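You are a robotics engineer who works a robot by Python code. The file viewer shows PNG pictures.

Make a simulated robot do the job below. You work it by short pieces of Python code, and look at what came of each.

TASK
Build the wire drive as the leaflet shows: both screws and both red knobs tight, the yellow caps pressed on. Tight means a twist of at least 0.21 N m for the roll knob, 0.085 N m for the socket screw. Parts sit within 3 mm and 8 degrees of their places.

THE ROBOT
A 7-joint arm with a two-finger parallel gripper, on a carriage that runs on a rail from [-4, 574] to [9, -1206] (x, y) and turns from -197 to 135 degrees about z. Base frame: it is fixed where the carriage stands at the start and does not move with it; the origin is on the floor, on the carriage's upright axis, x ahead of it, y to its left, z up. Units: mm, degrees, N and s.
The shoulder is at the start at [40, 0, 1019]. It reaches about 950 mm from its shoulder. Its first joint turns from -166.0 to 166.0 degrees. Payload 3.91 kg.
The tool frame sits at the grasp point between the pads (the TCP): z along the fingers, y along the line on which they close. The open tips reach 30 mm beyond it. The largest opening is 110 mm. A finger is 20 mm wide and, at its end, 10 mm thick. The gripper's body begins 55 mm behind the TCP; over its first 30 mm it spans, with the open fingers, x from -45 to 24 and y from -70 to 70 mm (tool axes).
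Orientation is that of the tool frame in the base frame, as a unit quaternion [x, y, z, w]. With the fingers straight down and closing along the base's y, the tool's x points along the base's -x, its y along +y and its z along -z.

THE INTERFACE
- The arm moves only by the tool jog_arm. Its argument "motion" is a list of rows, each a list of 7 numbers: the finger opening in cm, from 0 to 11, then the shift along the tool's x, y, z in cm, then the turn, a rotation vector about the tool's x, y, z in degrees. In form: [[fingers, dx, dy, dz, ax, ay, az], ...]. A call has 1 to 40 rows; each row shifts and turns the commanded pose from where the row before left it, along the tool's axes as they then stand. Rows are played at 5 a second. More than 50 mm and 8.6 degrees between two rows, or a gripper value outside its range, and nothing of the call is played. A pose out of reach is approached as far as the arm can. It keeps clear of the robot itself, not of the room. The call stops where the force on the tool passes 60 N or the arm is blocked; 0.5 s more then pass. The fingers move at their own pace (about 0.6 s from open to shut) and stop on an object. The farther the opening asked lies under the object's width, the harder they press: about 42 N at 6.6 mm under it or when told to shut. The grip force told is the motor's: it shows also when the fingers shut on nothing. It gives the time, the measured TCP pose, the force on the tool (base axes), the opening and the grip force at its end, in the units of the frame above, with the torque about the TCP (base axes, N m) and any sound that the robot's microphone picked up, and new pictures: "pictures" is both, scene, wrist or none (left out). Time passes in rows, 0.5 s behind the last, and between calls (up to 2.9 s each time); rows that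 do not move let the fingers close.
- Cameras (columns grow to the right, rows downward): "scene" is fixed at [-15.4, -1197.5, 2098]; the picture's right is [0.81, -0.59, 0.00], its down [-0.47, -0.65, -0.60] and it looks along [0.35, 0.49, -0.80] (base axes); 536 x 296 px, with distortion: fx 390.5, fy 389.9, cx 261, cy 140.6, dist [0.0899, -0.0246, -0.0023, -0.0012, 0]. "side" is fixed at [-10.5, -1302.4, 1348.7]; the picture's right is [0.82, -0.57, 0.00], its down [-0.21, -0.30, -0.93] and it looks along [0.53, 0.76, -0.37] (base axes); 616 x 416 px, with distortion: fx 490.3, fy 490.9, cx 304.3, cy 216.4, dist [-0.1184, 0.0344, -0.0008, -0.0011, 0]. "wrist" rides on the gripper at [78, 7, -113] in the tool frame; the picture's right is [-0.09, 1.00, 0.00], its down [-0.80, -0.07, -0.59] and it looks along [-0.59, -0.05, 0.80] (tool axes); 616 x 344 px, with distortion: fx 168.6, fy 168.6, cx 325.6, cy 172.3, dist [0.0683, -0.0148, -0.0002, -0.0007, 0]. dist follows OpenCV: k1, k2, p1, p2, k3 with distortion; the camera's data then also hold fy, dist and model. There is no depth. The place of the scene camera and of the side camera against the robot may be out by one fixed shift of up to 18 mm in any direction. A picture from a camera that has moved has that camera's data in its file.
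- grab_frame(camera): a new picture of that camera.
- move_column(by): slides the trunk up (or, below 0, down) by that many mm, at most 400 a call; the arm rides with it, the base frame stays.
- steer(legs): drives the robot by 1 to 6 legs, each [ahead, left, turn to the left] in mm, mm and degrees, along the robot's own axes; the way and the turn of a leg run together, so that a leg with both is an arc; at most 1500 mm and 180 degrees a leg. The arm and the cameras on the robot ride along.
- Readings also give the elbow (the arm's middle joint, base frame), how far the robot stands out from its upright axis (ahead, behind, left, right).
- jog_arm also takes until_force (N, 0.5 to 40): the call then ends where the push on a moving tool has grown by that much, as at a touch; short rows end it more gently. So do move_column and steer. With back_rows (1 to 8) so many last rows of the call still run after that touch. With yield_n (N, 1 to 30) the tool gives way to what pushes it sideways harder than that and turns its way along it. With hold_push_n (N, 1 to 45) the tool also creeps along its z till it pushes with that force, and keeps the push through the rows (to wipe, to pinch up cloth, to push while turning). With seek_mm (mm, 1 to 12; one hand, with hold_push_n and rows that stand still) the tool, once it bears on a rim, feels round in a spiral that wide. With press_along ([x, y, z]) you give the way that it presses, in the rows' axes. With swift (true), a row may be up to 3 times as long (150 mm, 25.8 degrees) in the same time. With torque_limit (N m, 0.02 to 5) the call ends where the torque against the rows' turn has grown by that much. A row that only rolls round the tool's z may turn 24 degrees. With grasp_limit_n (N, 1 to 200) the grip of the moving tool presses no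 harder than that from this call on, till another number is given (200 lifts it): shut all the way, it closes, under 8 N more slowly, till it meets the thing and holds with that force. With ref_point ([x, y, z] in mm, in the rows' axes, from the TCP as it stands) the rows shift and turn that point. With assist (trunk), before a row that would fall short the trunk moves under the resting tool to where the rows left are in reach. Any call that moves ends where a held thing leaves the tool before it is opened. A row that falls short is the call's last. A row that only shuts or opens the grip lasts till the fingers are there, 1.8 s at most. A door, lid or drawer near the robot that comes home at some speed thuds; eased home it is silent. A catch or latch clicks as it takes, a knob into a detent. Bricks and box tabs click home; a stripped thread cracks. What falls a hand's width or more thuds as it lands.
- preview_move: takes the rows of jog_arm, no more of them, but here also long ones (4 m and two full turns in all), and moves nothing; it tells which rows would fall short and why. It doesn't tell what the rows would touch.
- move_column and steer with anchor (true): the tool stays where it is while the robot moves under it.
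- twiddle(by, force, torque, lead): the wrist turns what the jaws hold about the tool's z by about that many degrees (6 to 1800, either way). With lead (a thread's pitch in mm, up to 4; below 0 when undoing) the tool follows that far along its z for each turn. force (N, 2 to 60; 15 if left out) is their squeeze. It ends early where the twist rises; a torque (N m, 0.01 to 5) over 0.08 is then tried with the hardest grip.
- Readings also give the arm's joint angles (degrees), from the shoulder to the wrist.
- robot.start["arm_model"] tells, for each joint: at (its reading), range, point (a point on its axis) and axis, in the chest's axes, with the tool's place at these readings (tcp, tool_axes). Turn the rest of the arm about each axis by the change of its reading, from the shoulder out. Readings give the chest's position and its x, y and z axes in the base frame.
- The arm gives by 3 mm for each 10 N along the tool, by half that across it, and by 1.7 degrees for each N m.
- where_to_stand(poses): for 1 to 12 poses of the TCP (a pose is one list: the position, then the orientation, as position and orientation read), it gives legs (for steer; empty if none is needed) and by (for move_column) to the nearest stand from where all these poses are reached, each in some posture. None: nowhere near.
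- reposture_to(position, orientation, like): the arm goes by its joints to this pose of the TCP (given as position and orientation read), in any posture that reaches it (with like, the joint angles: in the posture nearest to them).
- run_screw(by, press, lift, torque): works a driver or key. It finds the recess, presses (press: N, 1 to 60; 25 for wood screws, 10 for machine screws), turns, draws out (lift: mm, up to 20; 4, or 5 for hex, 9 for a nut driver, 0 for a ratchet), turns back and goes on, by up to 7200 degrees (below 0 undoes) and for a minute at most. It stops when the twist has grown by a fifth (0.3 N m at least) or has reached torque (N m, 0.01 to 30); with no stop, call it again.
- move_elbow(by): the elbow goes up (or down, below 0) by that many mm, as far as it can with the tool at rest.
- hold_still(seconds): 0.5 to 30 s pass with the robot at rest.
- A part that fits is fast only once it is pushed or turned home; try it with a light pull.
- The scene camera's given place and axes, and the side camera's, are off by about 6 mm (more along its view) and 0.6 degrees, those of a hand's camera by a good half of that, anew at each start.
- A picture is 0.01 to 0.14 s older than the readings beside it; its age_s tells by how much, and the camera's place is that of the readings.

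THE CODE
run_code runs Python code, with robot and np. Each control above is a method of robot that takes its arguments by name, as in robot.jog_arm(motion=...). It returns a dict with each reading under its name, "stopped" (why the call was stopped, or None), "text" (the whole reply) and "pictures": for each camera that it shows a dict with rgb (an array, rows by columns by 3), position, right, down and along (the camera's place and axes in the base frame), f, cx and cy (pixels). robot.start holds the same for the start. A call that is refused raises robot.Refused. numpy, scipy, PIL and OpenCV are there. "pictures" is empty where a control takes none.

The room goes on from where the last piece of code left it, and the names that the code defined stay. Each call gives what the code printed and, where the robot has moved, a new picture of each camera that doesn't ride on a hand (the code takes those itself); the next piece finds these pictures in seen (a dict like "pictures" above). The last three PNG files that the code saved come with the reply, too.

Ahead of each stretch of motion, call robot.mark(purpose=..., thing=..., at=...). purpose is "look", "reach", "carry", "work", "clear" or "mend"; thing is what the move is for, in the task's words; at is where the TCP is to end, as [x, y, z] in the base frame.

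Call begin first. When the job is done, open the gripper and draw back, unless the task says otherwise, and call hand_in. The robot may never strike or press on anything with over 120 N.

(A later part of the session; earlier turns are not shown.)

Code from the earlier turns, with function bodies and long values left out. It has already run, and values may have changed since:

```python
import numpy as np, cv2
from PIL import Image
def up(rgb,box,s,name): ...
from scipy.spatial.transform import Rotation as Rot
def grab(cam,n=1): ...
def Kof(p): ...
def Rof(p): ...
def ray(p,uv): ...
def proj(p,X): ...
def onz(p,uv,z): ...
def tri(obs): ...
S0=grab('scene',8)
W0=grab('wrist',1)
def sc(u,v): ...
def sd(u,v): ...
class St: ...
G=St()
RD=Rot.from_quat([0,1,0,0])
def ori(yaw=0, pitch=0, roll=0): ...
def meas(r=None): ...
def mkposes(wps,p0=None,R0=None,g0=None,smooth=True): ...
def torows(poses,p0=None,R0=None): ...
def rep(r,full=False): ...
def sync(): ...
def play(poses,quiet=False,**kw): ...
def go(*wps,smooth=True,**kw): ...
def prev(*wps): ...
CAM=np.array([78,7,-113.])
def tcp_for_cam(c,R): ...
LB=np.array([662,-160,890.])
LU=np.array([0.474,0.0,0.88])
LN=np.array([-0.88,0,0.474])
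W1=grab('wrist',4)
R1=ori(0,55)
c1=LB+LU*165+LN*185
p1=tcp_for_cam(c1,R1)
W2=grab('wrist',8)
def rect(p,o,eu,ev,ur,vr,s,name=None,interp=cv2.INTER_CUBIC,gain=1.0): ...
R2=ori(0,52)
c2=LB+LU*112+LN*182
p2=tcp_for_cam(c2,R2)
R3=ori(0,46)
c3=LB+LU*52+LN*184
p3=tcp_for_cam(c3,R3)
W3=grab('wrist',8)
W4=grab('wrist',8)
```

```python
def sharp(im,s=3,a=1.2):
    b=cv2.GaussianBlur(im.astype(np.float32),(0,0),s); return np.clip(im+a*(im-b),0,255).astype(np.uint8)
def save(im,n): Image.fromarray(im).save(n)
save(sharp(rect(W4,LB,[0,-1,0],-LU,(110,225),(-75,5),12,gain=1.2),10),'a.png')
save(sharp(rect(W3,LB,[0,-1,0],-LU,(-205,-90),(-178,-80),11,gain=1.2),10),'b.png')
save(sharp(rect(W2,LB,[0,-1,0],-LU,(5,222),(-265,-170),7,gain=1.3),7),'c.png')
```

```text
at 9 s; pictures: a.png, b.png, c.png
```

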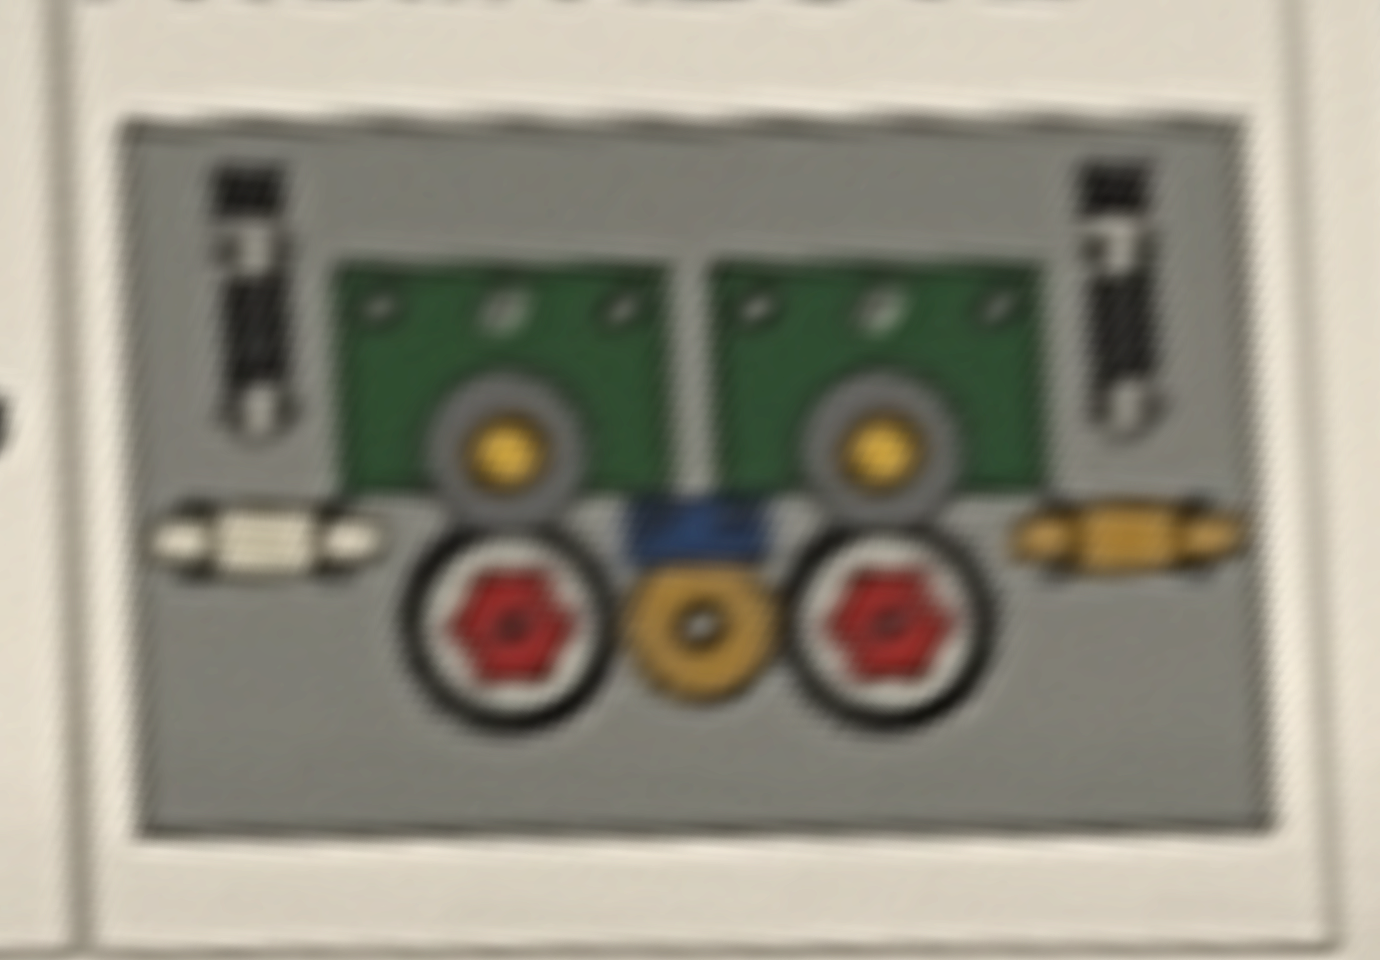

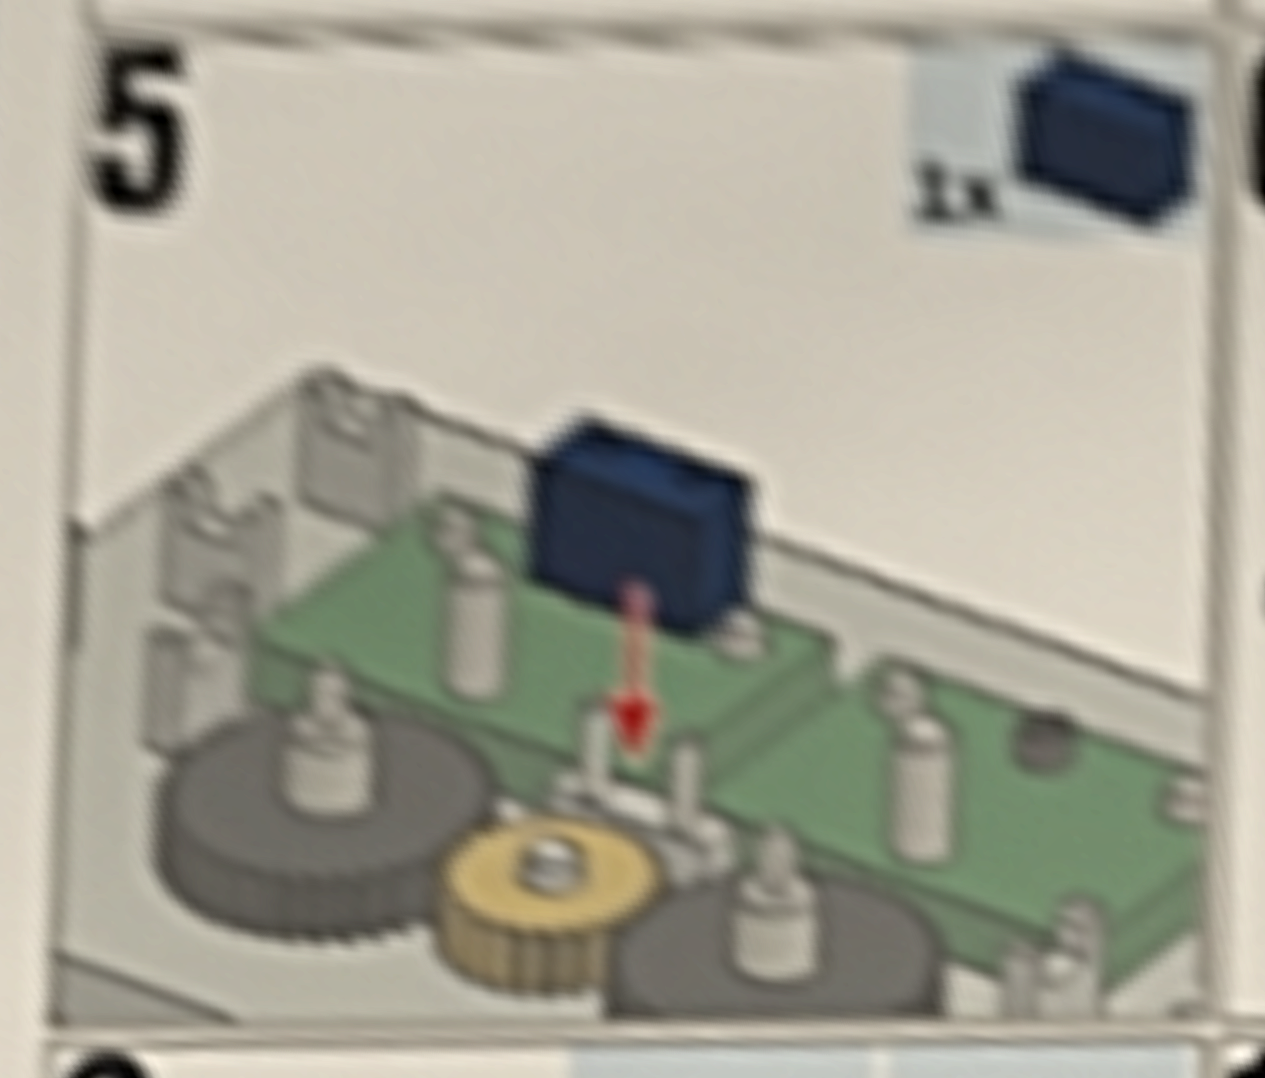

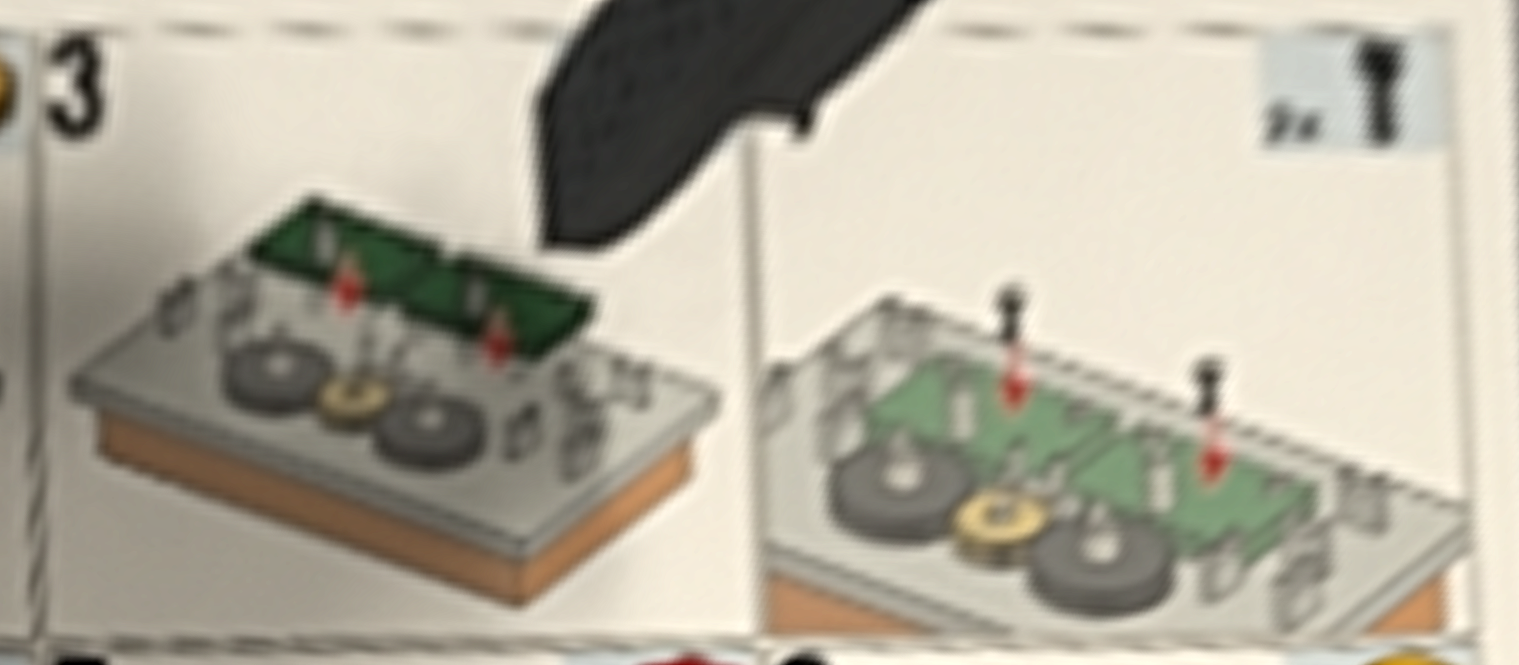

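```python
save(sharp(rect(W4,LB,[0,-1,0],-LU,(-205,120),(-90,5),5,gain=1.2),5),'a.png')
def topv(p,xr,yr,z,s,name=None,gain=1.0,grid=None,marks=None,sh=0):
    # picture: right = -y, up = +x
    im=rect(p,[0,0,z],[0,-1,0],[-1,0,0],(-yr[1],-yr[0]),(-xr[1],-xr[0]),s,gain=gain)
    if sh: im=sharp(im,sh)
    im=np.ascontiguousarray(im)
    if grid:
        for x in range(int(np.ceil(xr[0]/grid))*grid,int(xr[1])+1,grid):
            v=int(round((xr[1]-x)*s));cv2.line(im,(0,v),(12,v),(0,255,255),1);cv2.putText(im,str(x),(14,v+4),0,.4,(0,255,255),1)
        for y in range(int(np.ceil(yr[0]/grid))*grid,int(yr[1])+1,grid):
            u=int(round((yr[1]-y)*s));cv2.line(im,(u,0),(u,12),(0,255,255),1);cv2.putText(im,str(y),(u-14,24),0,.4,(0,255,255),1)
    for m in marks or []:
        u=(yr[1]-m[1])*s;v=(xr[1]-m[0])*s
        if len(m)>2: cv2.circle(im,(int(u*16),int(v*16)),int(m[2]*s*16),(255,0,255),1,cv2.LINE_AA,4)
        else: cv2.drawMarker(im,(int(round(u)),int(round(v))),(255,0,255),0,10,1)
    if name: save(im,name)
    return im
topv(W1,(370,580),(-280,50),930,4.5,'b.png',grid=20,gain=1.2,sh=4);
topv(S0,(290,880),(-980,80),905,1.5,'c.png',grid=50,gain=1.3);
```

```text
at 9 s; pictures: a.png, b.png, c.png
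```

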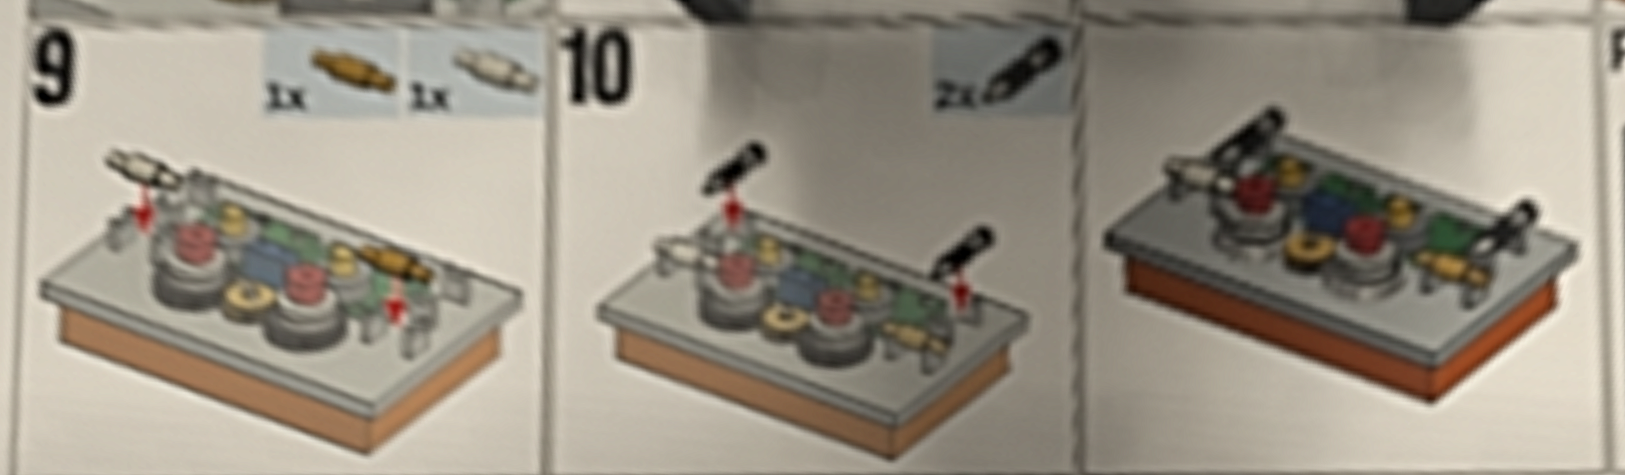

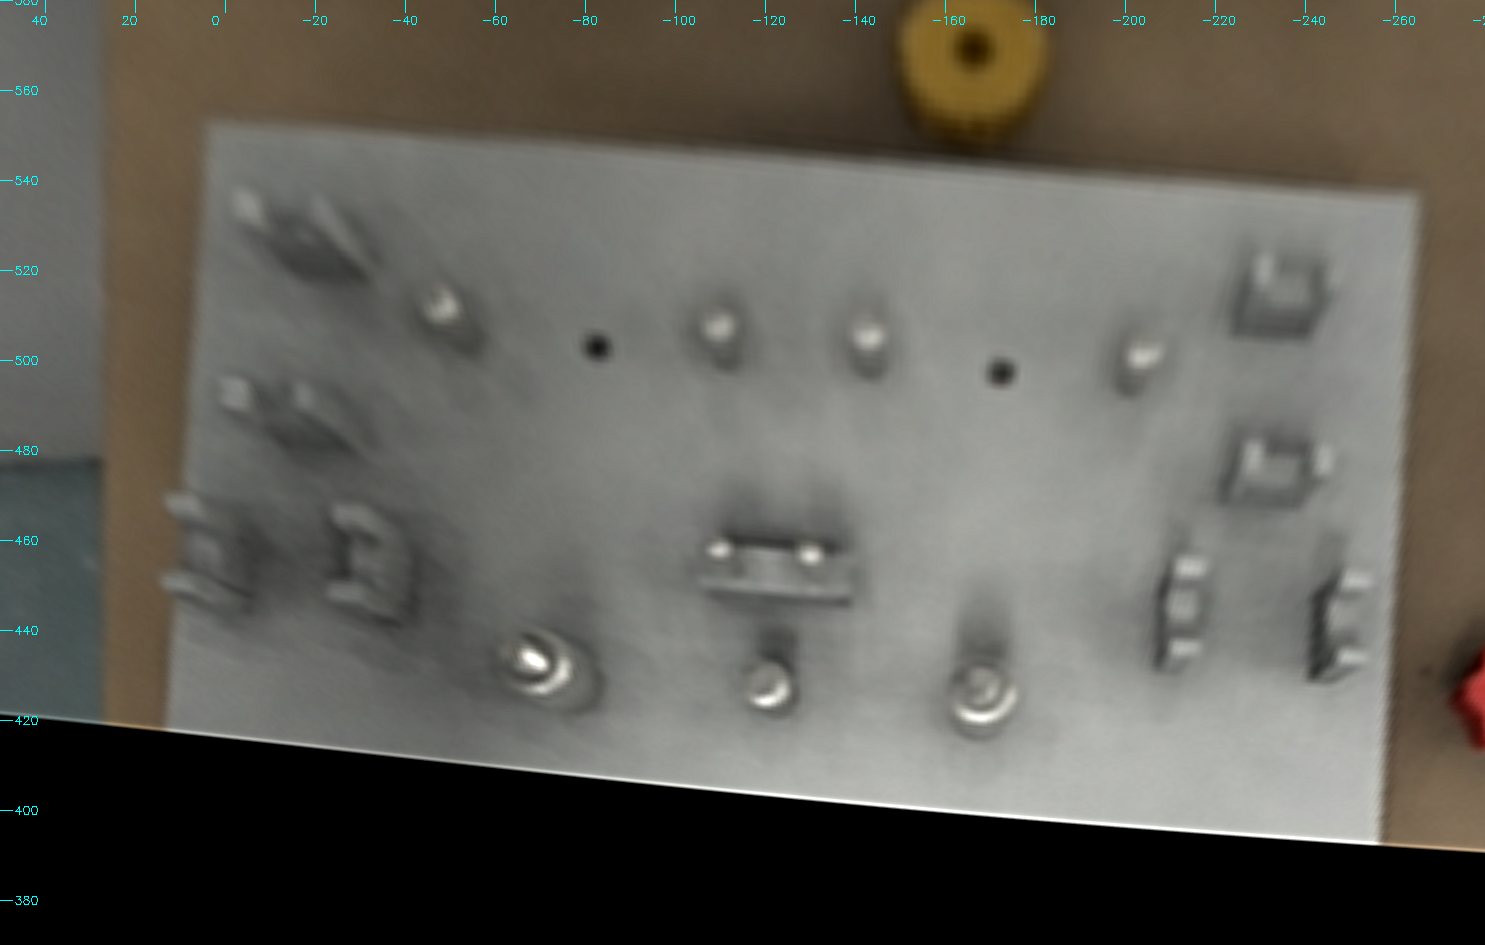

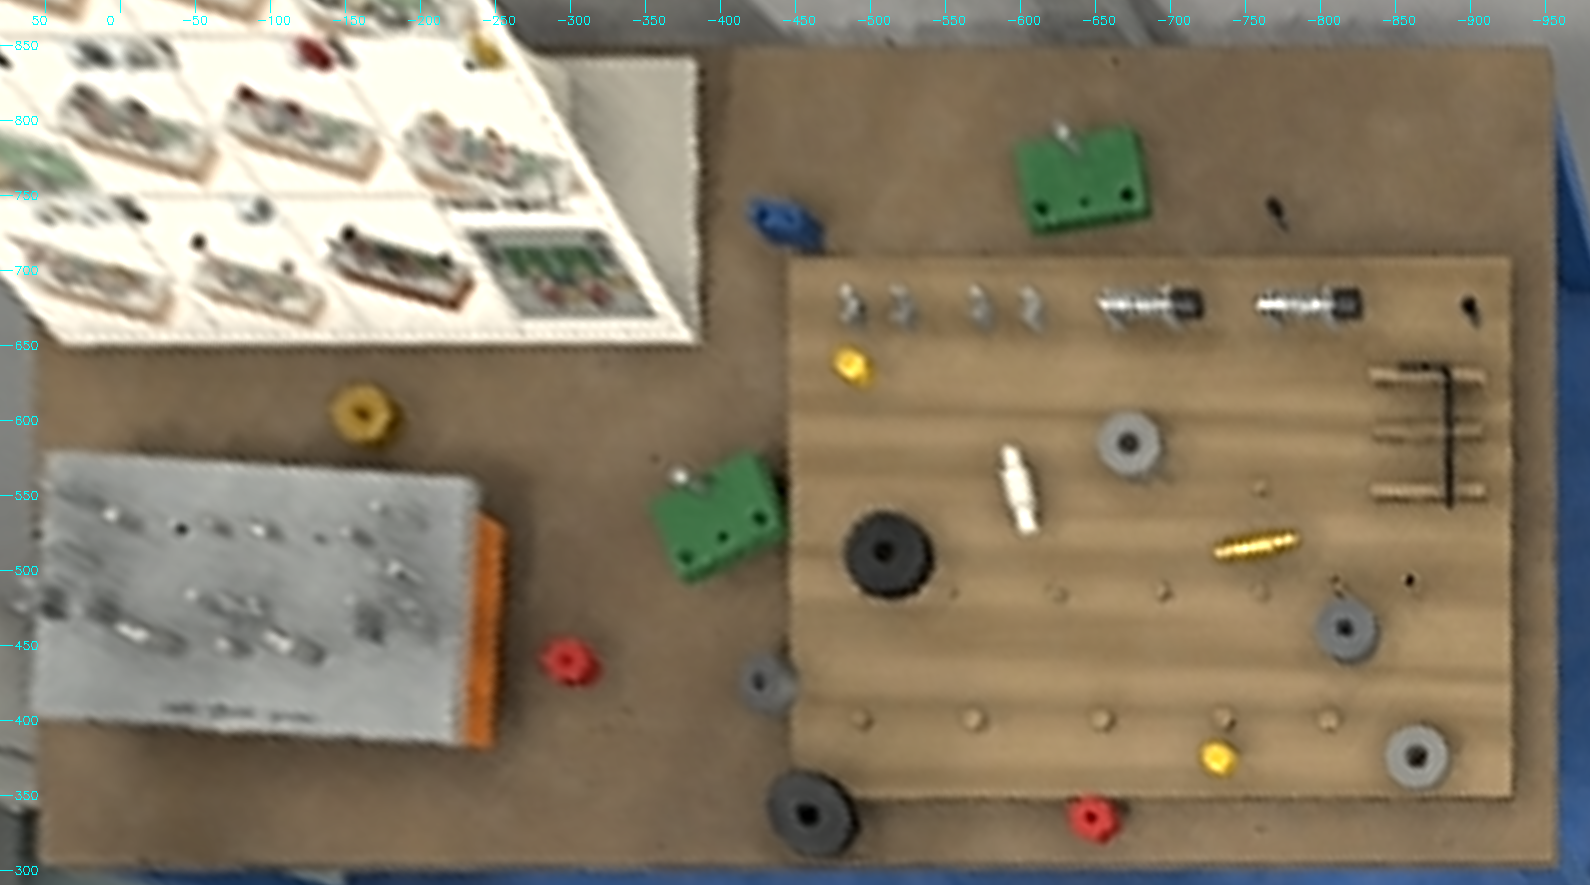

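```python
W4b=W4
robot.mark(purpose='reach',thing='yellow gear',at=[601,-165,918])
YAW=-3.4
r=go(dict(p=[625,-166,1000],R=ori(YAW/2,22),g=8.5),dict(p=[601,-165,975],R=ori(YAW,0),g=5.6))
def wg(n=6):
    p=grab('wrist',n); p['tp'],p['tR']=meas(); p['open']=G.last['opening']; return p
for W,i in ((W1,0),(W2,1),(W3,2),(W4,3)):
    W['tp']=np.array(G.log[i][2]);W['tR']=Rot.from_quat(G.log[i][3]);W['open']=110.1
W5=wg()
for W in (W1,W2,W3,W4,W5):
    print(W['tR'].inv().apply(W['position']-W['tp']), np.degrees((W['tR'].inv()*Rot.from_matrix(Rof(W))).as_rotvec()))
print(repr(W5['position']), r['position'], r['orientation'])
up(W5['rgb'],(0,0,616,230),2.5,'a.png')
up(W5['rgb'],(250,110,400,210),9,'b.png')
up(W1['rgb'],(220,120,440,215),7,'c.png')
```

```text
t 11.2 pos [ 602.6 -164.6  974.3] cmd-err [ 1.6  0.4 -0.7] rot-err [-0.12 -0.34 -0.15] F [0.8, -0.6, -0.6] T [0.0, 0.03, 0.0] open 55.8 grip 0.1 stopped None
   J [7.5, 35.2, -13.2, 82.6, 8.5, 63.0, -18.7] trunk [-464.0, 126.0]
   > joints allow a turn about the tool's z of: [220.0, -190.0]
[  76.76    7.   -114.14] [-27.46 -30.14  91.52]
[  78.54    6.13 -112.64] [-27.51 -30.17  91.42]
[  77.01    5.79 -112.71] [-27.71 -30.11  91.43]
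[  78.02    7.51 -112.75] [-27.56 -30.1   91.56]
[  79.09    6.67 -113.99] [-27.54 -30.09  91.54]
array([ 523.4, -152.8, 1087.8]) [602.6, -164.6, 974.3] [0.031, 1.0, -0.001, 0.003]
at 11 s; pictures: scene, side, a.png, b.png, c.png
```

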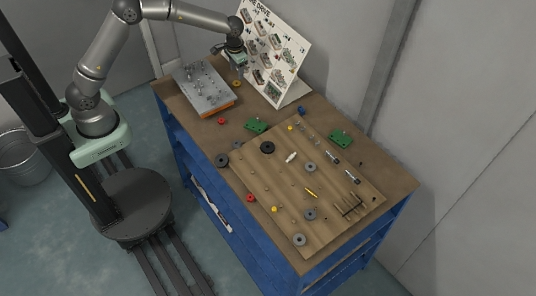

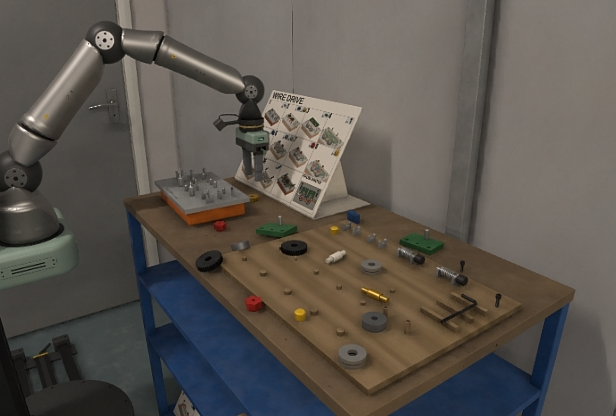

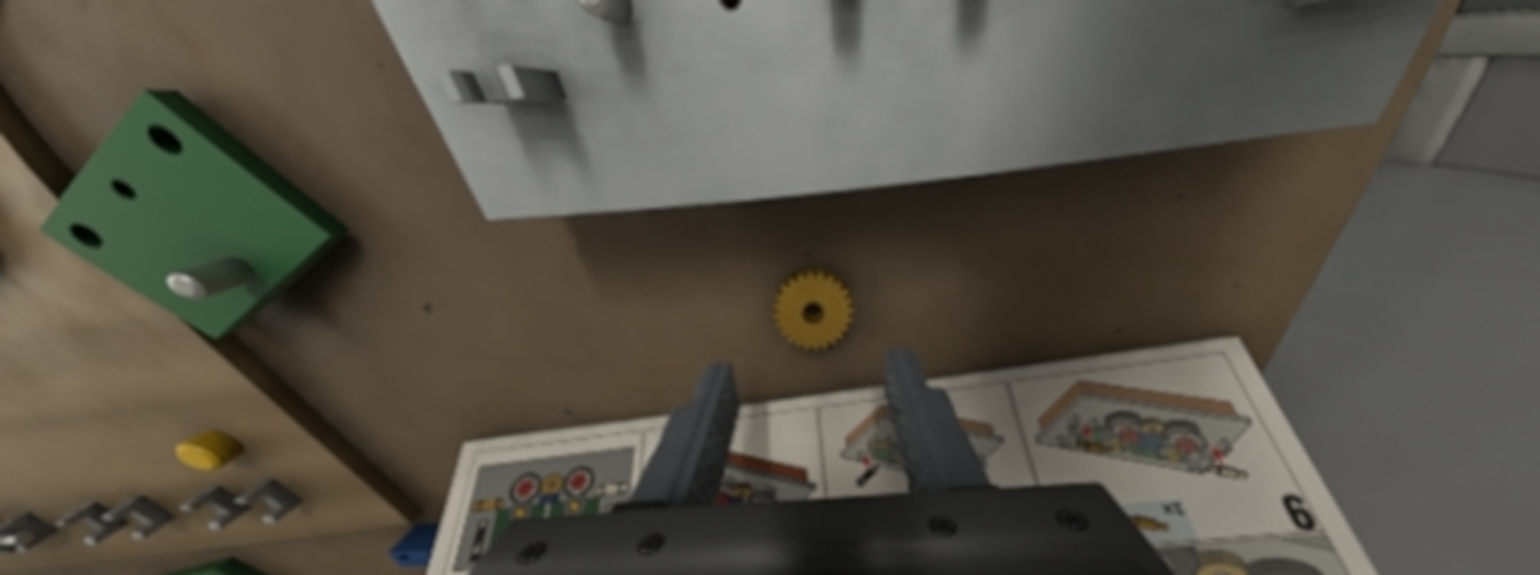

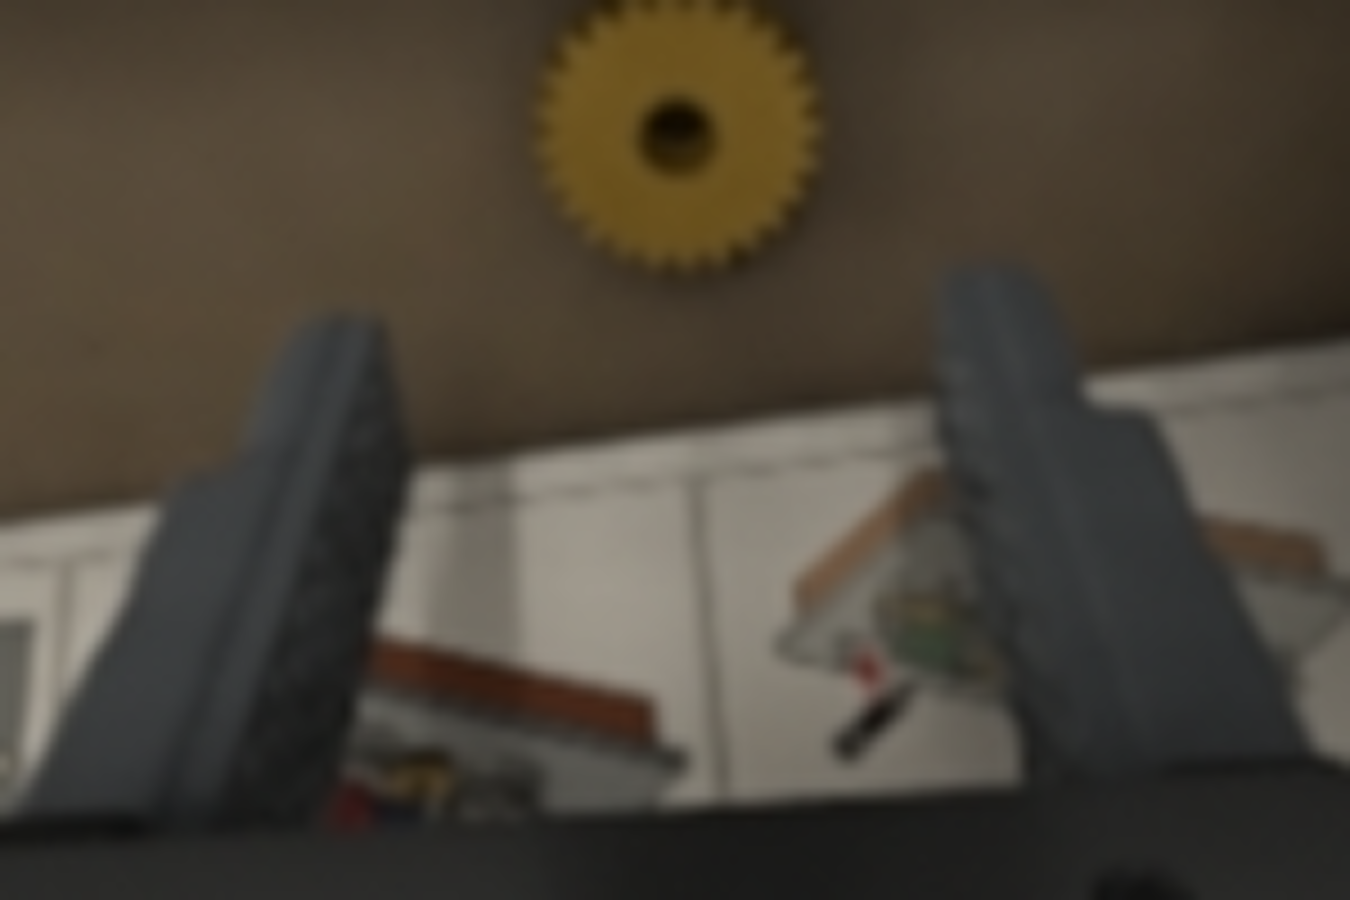

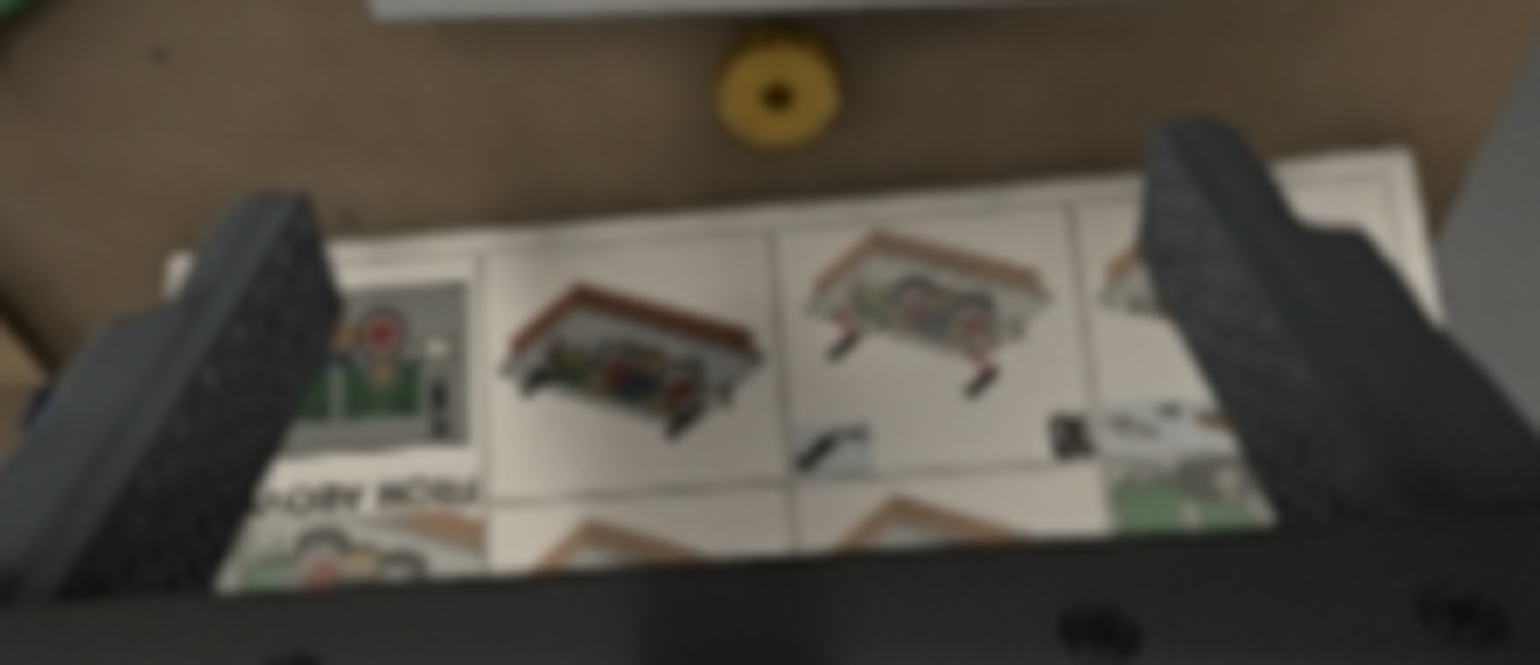

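```python
for i,W in enumerate((W1,W2,W3,W4,W5)):
    cp,cR=G.log[i][:2];W['cp']=cp;W['cR']=cR
    print(cR.inv().apply(W['position']-cp), np.degrees((cR.inv()*Rot.from_matrix(Rof(W))).as_rotvec()), ' tcp',cR.inv().apply(W['tp']-cp))
W=robot.start['pictures']['wrist']; print(RD.inv().apply(W['position']-np.array(robot.start['position'])), np.degrees((RD.inv()*Rot.from_matrix(Rof(W))).as_rotvec()))
print(W0['position'])
RC0=Rot.from_rotvec(np.radians([-27.55,-30.12,91.5]))
def toolcam(W,t=CAM,Rc=RC0):
    q=dict(W);M=Rc.as_matrix();q.update(position=np.array(t,float),right=M[:,0],down=M[:,1],along=M[:,2]);return q
def overlay(W,cam,lines,box,s,name=None,pts=None,gain=1.0,sh=0):
    x0,y0,x1,y1=box
    im=np.clip(cv2.resize(np.float32(W.get('acc',W['rgb'])[y0:y1,x0:x1]),None,fx=s,fy=s,interpolation=cv2.INTER_CUBIC)*gain,0,255).astype(np.uint8)
    if sh: im=sharp(im,sh)
    im=np.ascontiguousarray(im)
    for L in lines:
        uv=(proj(cam,L)-[x0,y0]+.5)*s-.5
        cv2.polylines(im,[np.round(uv*16).astype(np.int32)],False,(255,0,255),1,cv2.LINE_AA,4)
    for X in (pts if pts is not None else []):
        u,v=((proj(cam,X)-[x0,y0]+.5)*s-.5)[0];cv2.drawMarker(im,(int(round(u)),int(round(v))),(0,255,255),0,10,1)
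    if name: save(im,name)
    return im
def fingerlines(op):
    L=[]
    for sg in(-1,1):
        y=sg*op/2;yo=y+sg*10
        L.append([[10,y,-30],[10,y,30],[-10,y,30],[-10,y,-30]]);L.append([[10,y,30],[10,yo,30],[10,yo,0]])
    return L
overlay(W5,toolcam(W5),fingerlines(56),(250,110,400,210),9,'a.png',gain=1.6)
overlay(W2,toolcam(W2),fingerlines(110),(220,120,440,215),7,'b.png',gain=1.4);
overlay(W0,toolcam(W0),fingerlines(110),(220,120,440,215),7,'c.png',gain=1.6);
```

```text
[  77.59    6.2  -114.02] [-27.4  -30.09  91.53]  tcp [ 0.96 -0.8   0.2 ]
[  78.56    5.1  -111.03] [-27.4  -30.32  91.41]  tcp [-0.03 -1.4   1.55]
[  75.08    6.8  -113.28] [-27.48 -30.27  91.36]  tcp [-1.83  0.5  -0.54]
[  79.64    7.1  -112.57] [-27.8  -30.3   91.68]  tcp [ 1.12 -0.5  -0.17]
[  78.19    7.58 -112.8 ] [-27.71 -30.48  91.59]  tcp [-1.57  0.49  0.7 ]
[  77.8    7.  -112.8] [-27.54 -30.18  91.53]
[ -89.8 -415.5 1257.4]
at 11 s; pictures: a.png, b.png, c.png
```

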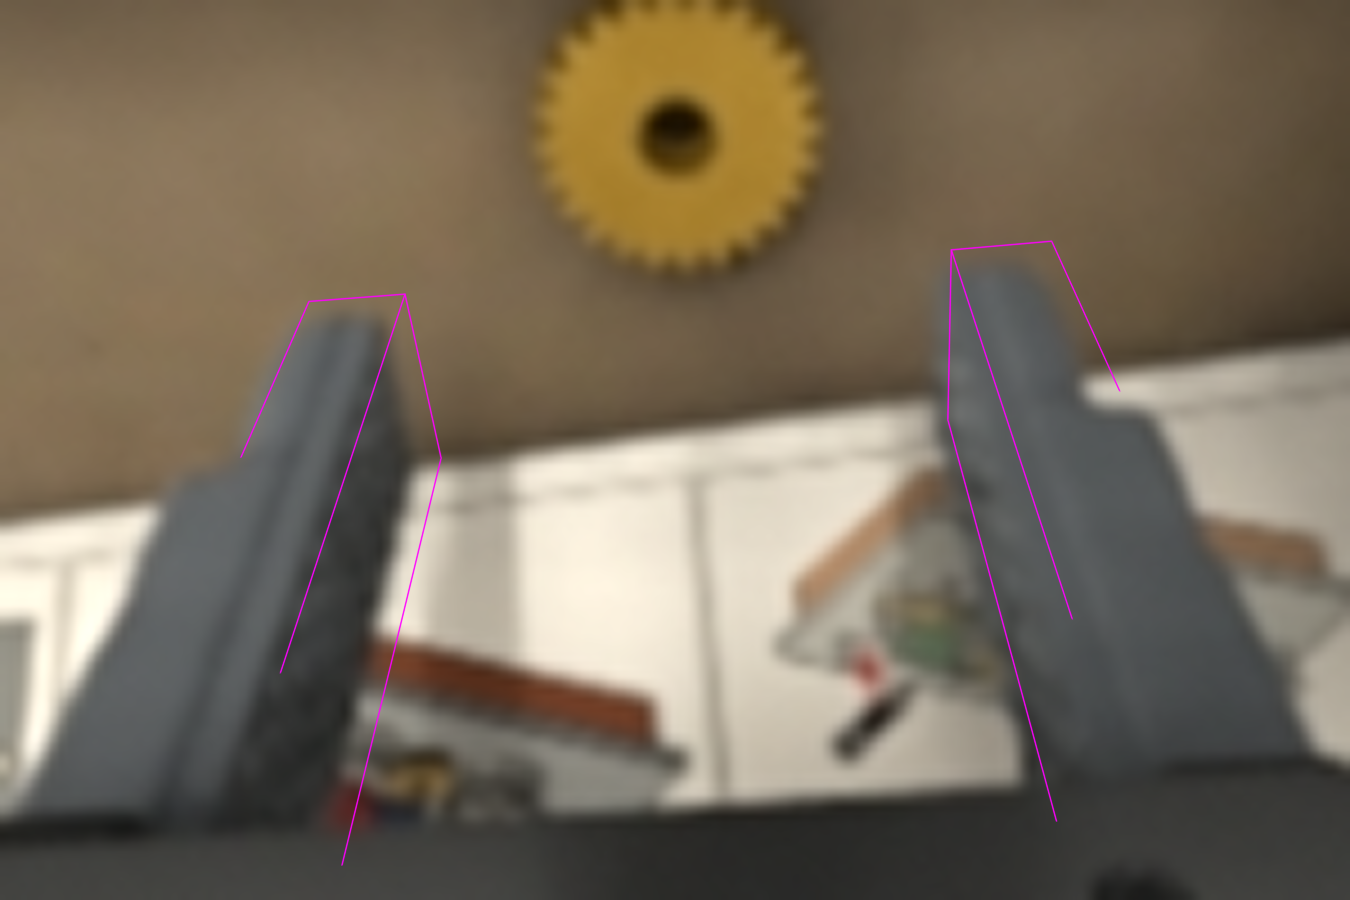

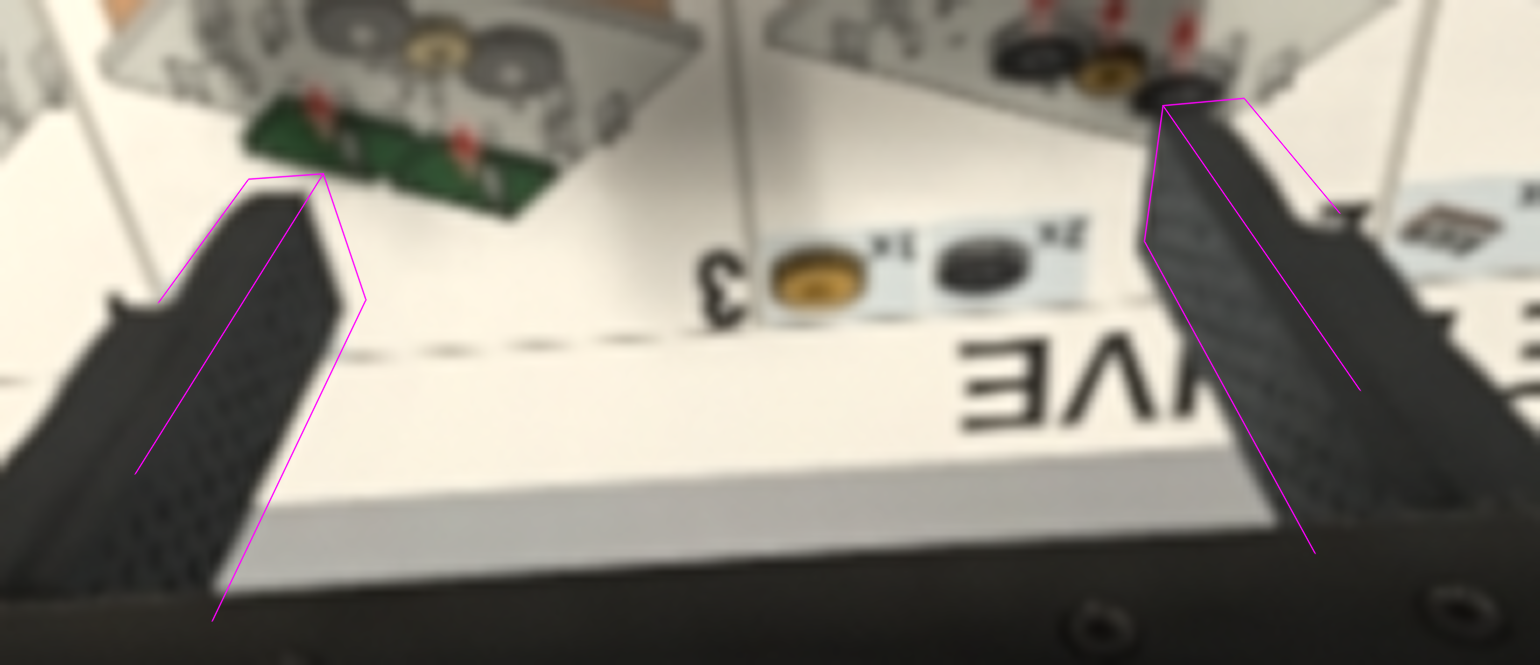

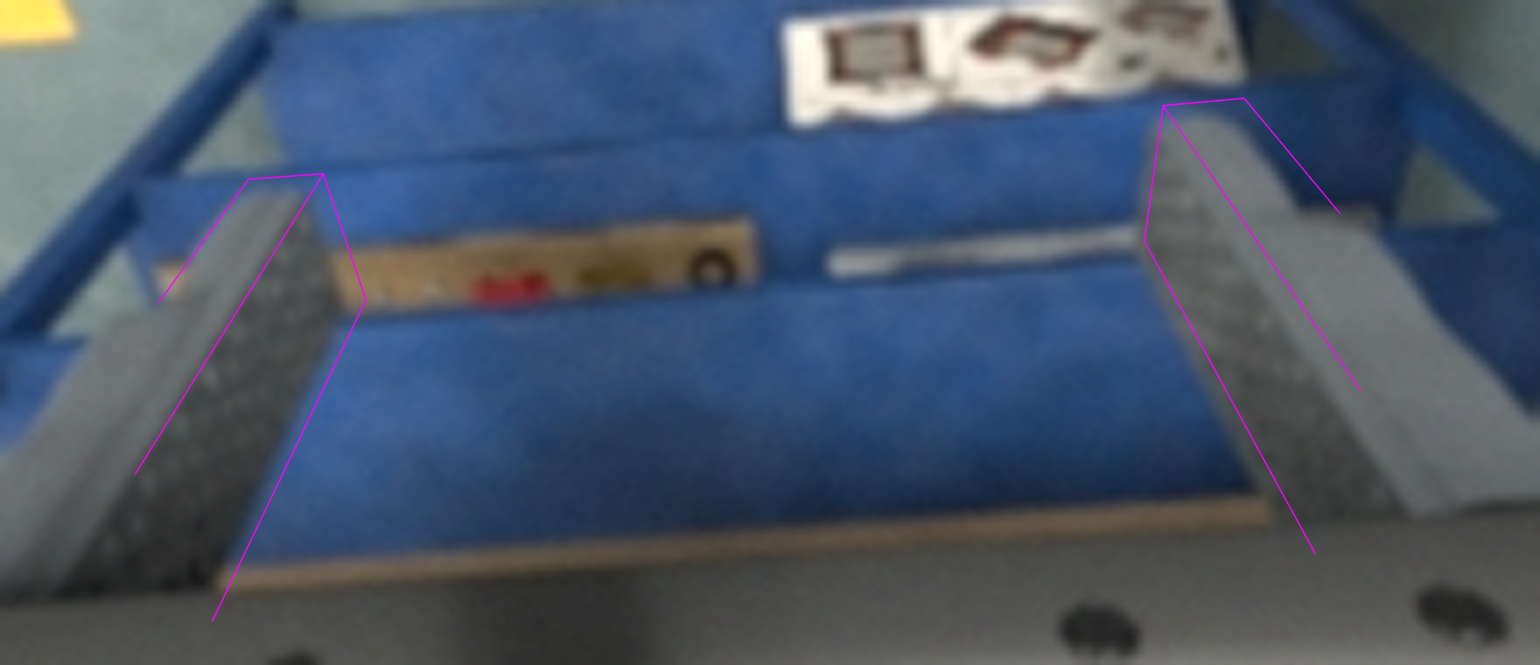

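```python
from scipy.ndimage import map_coordinates, gaussian_filter
CAM0=np.array([77.8,7,-112.8]);RC0=Rot.from_rotvec(np.radians([-27.54,-30.18,91.53]))
HE=St();HE.t=CAM0.copy();HE.R=RC0
IM={}
def reg(name,W):
    Rc=Rot.from_matrix(Rof(W));Rt=Rc*RC0.inv();pt=np.array(W['position'])-Rt.apply(CAM0)
    W['p0']=.5*(pt+W['tp']);W['R0']=Rt*Rot.from_rotvec(.5*(Rt.inv()*W['tR']).as_rotvec());W['pc']=pt
    W['P']=W['p0'].copy();W['Rr']=W['R0'];IM[name]=W;return W
W0['tp']=np.array(robot.start['position']);W0['tR']=RD;W0['open']=110
for n,W in zip(['W0','W1','W2','W3','W4','W5'],[W0,W1,W2,W3,W4,W5]): reg(n,W)
def cam(W):
    q=dict(W);M=(W['Rr']*HE.R).as_matrix();q.update(position=W['P']+W['Rr'].apply(HE.t),right=M[:,0],down=M[:,1],along=M[:,2]);return q
def tcam(W): return toolcam(W,HE.t,HE.R)
def pj(Xc):
    x=Xc[...,0]/Xc[...,2];y=Xc[...,1]/Xc[...,2];r2=x*x+y*y;k1,k2,a,b,_=W1['dist'];f=1+k1*r2+k2*r2*r2
    return np.stack([(x*f+2*a*x*y+b*(r2+2*x*x))*168.6+325.6,(y*f+a*(r2+2*y*y)+2*b*x*y)*168.6+172.3],-1)
def edge_at(img,uv,n,rng=3.0,sign=0):
    ts=np.arange(-rng-1,rng+1.01,.1);P=uv[None]+ts[:,None]*n[None]
    if img.ndim==2: img=img[...,None]
    pr=np.stack([map_coordinates(img[...,c],[P[:,1],P[:,0]],order=3,prefilter=False) for c in range(img.shape[2])],-1)
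    g=np.gradient(pr,axis=0)*10
    s=np.linalg.norm(g,axis=1)/np.sqrt(img.shape[2]) if sign==0 else g.mean(1)*sign
    s2=s[10:-10];i=np.argmax(s2)
    if i==0 or i==len(s2)-1: return None,0
    return ts[10+i],s2[i]
FE=[]
def finger_edges(name,op,shift=(-1.9,1.5),thr=10):
    W=IM[name];img=np.float32(W['acc']);c=tcam(W);k=0
    for sg in(-1,1):
        y=sg*op/2
        segs=[([-10,y,26],[-10,y,-18],10,[0,-sg,0],0),([7,y,30],[-7,y,30],5,[0,-sg,0],0),([10,y+sg*2.5,30],[10,y+sg*6,30],3,[1,0,1],1)]
        for a,b,n,out,kind in segs:
            a=np.array(a,float);b=np.array(b,float);d=(b-a)/np.linalg.norm(b-a)
            for t in np.linspace(0,1,n):
                X=a+(b-a)*t;uv,u2,u3=proj(c,[X,X+d,X+out]);tg=(u2-uv)/np.linalg.norm(u2-uv);nn=np.array([-tg[1],tg[0]])
                if nn@(u3-uv)<0: nn=-nn
                uv=uv+shift;e,s=edge_at(img,uv,nn,2.5,1)
                if e is not None and s>thr: FE.append((X,uv+e*nn,nn,sg,kind,name));k+=1
    print(name,k)
for n in('W2','W3','W4'): finger_edges(n,110.05)
finger_edges('W5',55.9,thr=8)
OBS=[];LM={}
def gray(im): return np.float32(im).mean(-1)
def handmask(W):
    m=np.full((344,616),255,np.uint8);c=tcam(W);op=W['open']
    for sg in(-1,1):
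        pts=[[x,sg*(op/2+yy),z] for x in(-14,14) for yy,z in((-4,34),(14,34),(22,0),(-4,-55),(26,-55))]
        cv2.fillConvexPoly(m,cv2.convexHull(np.round(proj(c,pts)).astype(np.int32)),0)
    cv2.fillConvexPoly(m,np.array([[190,200],[455,186],[560,344],[100,344]]),0);return m
def planematch(names,o,eu,ev,ur,vr,tag,s=1.5,hw=12,srch=9,minsc=.85,maxn=150,q=.05):
    ims={};ms={}
    for n in names:
        c=cam(IM[n]);g=gray(rect(c,o,eu,ev,ur,vr,s));ims[n]=gaussian_filter(g,1.2)-gaussian_filter(g,6)
        c2=dict(c);c2['acc']=np.repeat(handmask(IM[n])[...,None],3,2);ms[n]=cv2.erode(rect(c2,o,eu,ev,ur,vr,s,interp=cv2.INTER_LINEAR)[...,0],np.ones((2*hw+13,)*2,np.uint8),borderValue=0)>250
    cnt=0;used=np.zeros_like(ms[names[0]])
    for ref in names:
        cs=cv2.goodFeaturesToTrack(ims[ref],maxn,q,hw*1.2,mask=np.uint8(ms[ref]&~used)*255,blockSize=9)
        for u,v in (cs[:,0].astype(int) if cs is not None else []):
            T=ims[ref][v-hw:v+hw+1,u-hw:u+hw+1];ob=[(ref,u,v)]
            for n in names:
                if n==ref or not ms[n][v,u]: continue
                S=ims[n][max(v-hw-srch,0):v+hw+srch+1,max(u-hw-srch,0):u+hw+srch+1]
                if S.shape!=(2*(hw+srch)+1,)*2: continue
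                M=cv2.matchTemplate(S,T,cv2.TM_CCOEFF_NORMED);j,i=np.unravel_index(M.argmax(),M.shape)
                if M[j,i]<minsc or min(i,j)==0 or max(i,j)==2*srch: continue
                di=.5*(M[j,i-1]-M[j,i+1])/(M[j,i-1]-2*M[j,i]+M[j,i+1]);dj=.5*(M[j-1,i]-M[j+1,i])/(M[j-1,i]-2*M[j,i]+M[j+1,i])
                ob.append((n,u+i+di-srch,v+j+dj-srch))
            if len(ob)>1:
                key=f'{tag}{len(LM)}';f=lambda u,v:np.array(o,float)+np.array(eu)*(ur[0]+u/s)+np.array(ev)*(vr[0]+v/s)
                LM[key]=f(u,v);cnt+=1;used[max(v-hw,0):v+hw,max(u-hw,0):u+hw]=True
                for n,a,b in ob: OBS.append((n,key,proj(cam(IM[n]),f(a,b))[0],.3))
    print(tag,cnt)
planematch(['W3','W4','W2','W5','W1'],LB,[0,-1,0],-LU,(-230,240),(-320,20),'L',maxn=50)
from collections import Counter
print(Counter(o[0] for o in OBS))
topv(cam(W5),(440,680),(-460,40),884,3,'a.png',grid=20,gain=1.5)
topv(cam(W1),(440,680),(-460,40),884,3,'b.png',grid=20,gain=1.5);
```

```text
W2 32
W3 36
W4 35
W5 15
L 107
Counter({'W4': 83, 'W3': 52, 'W1': 38, 'W5': 32, 'W2': 24})
at 11 s; pictures: a.png, b.png
```

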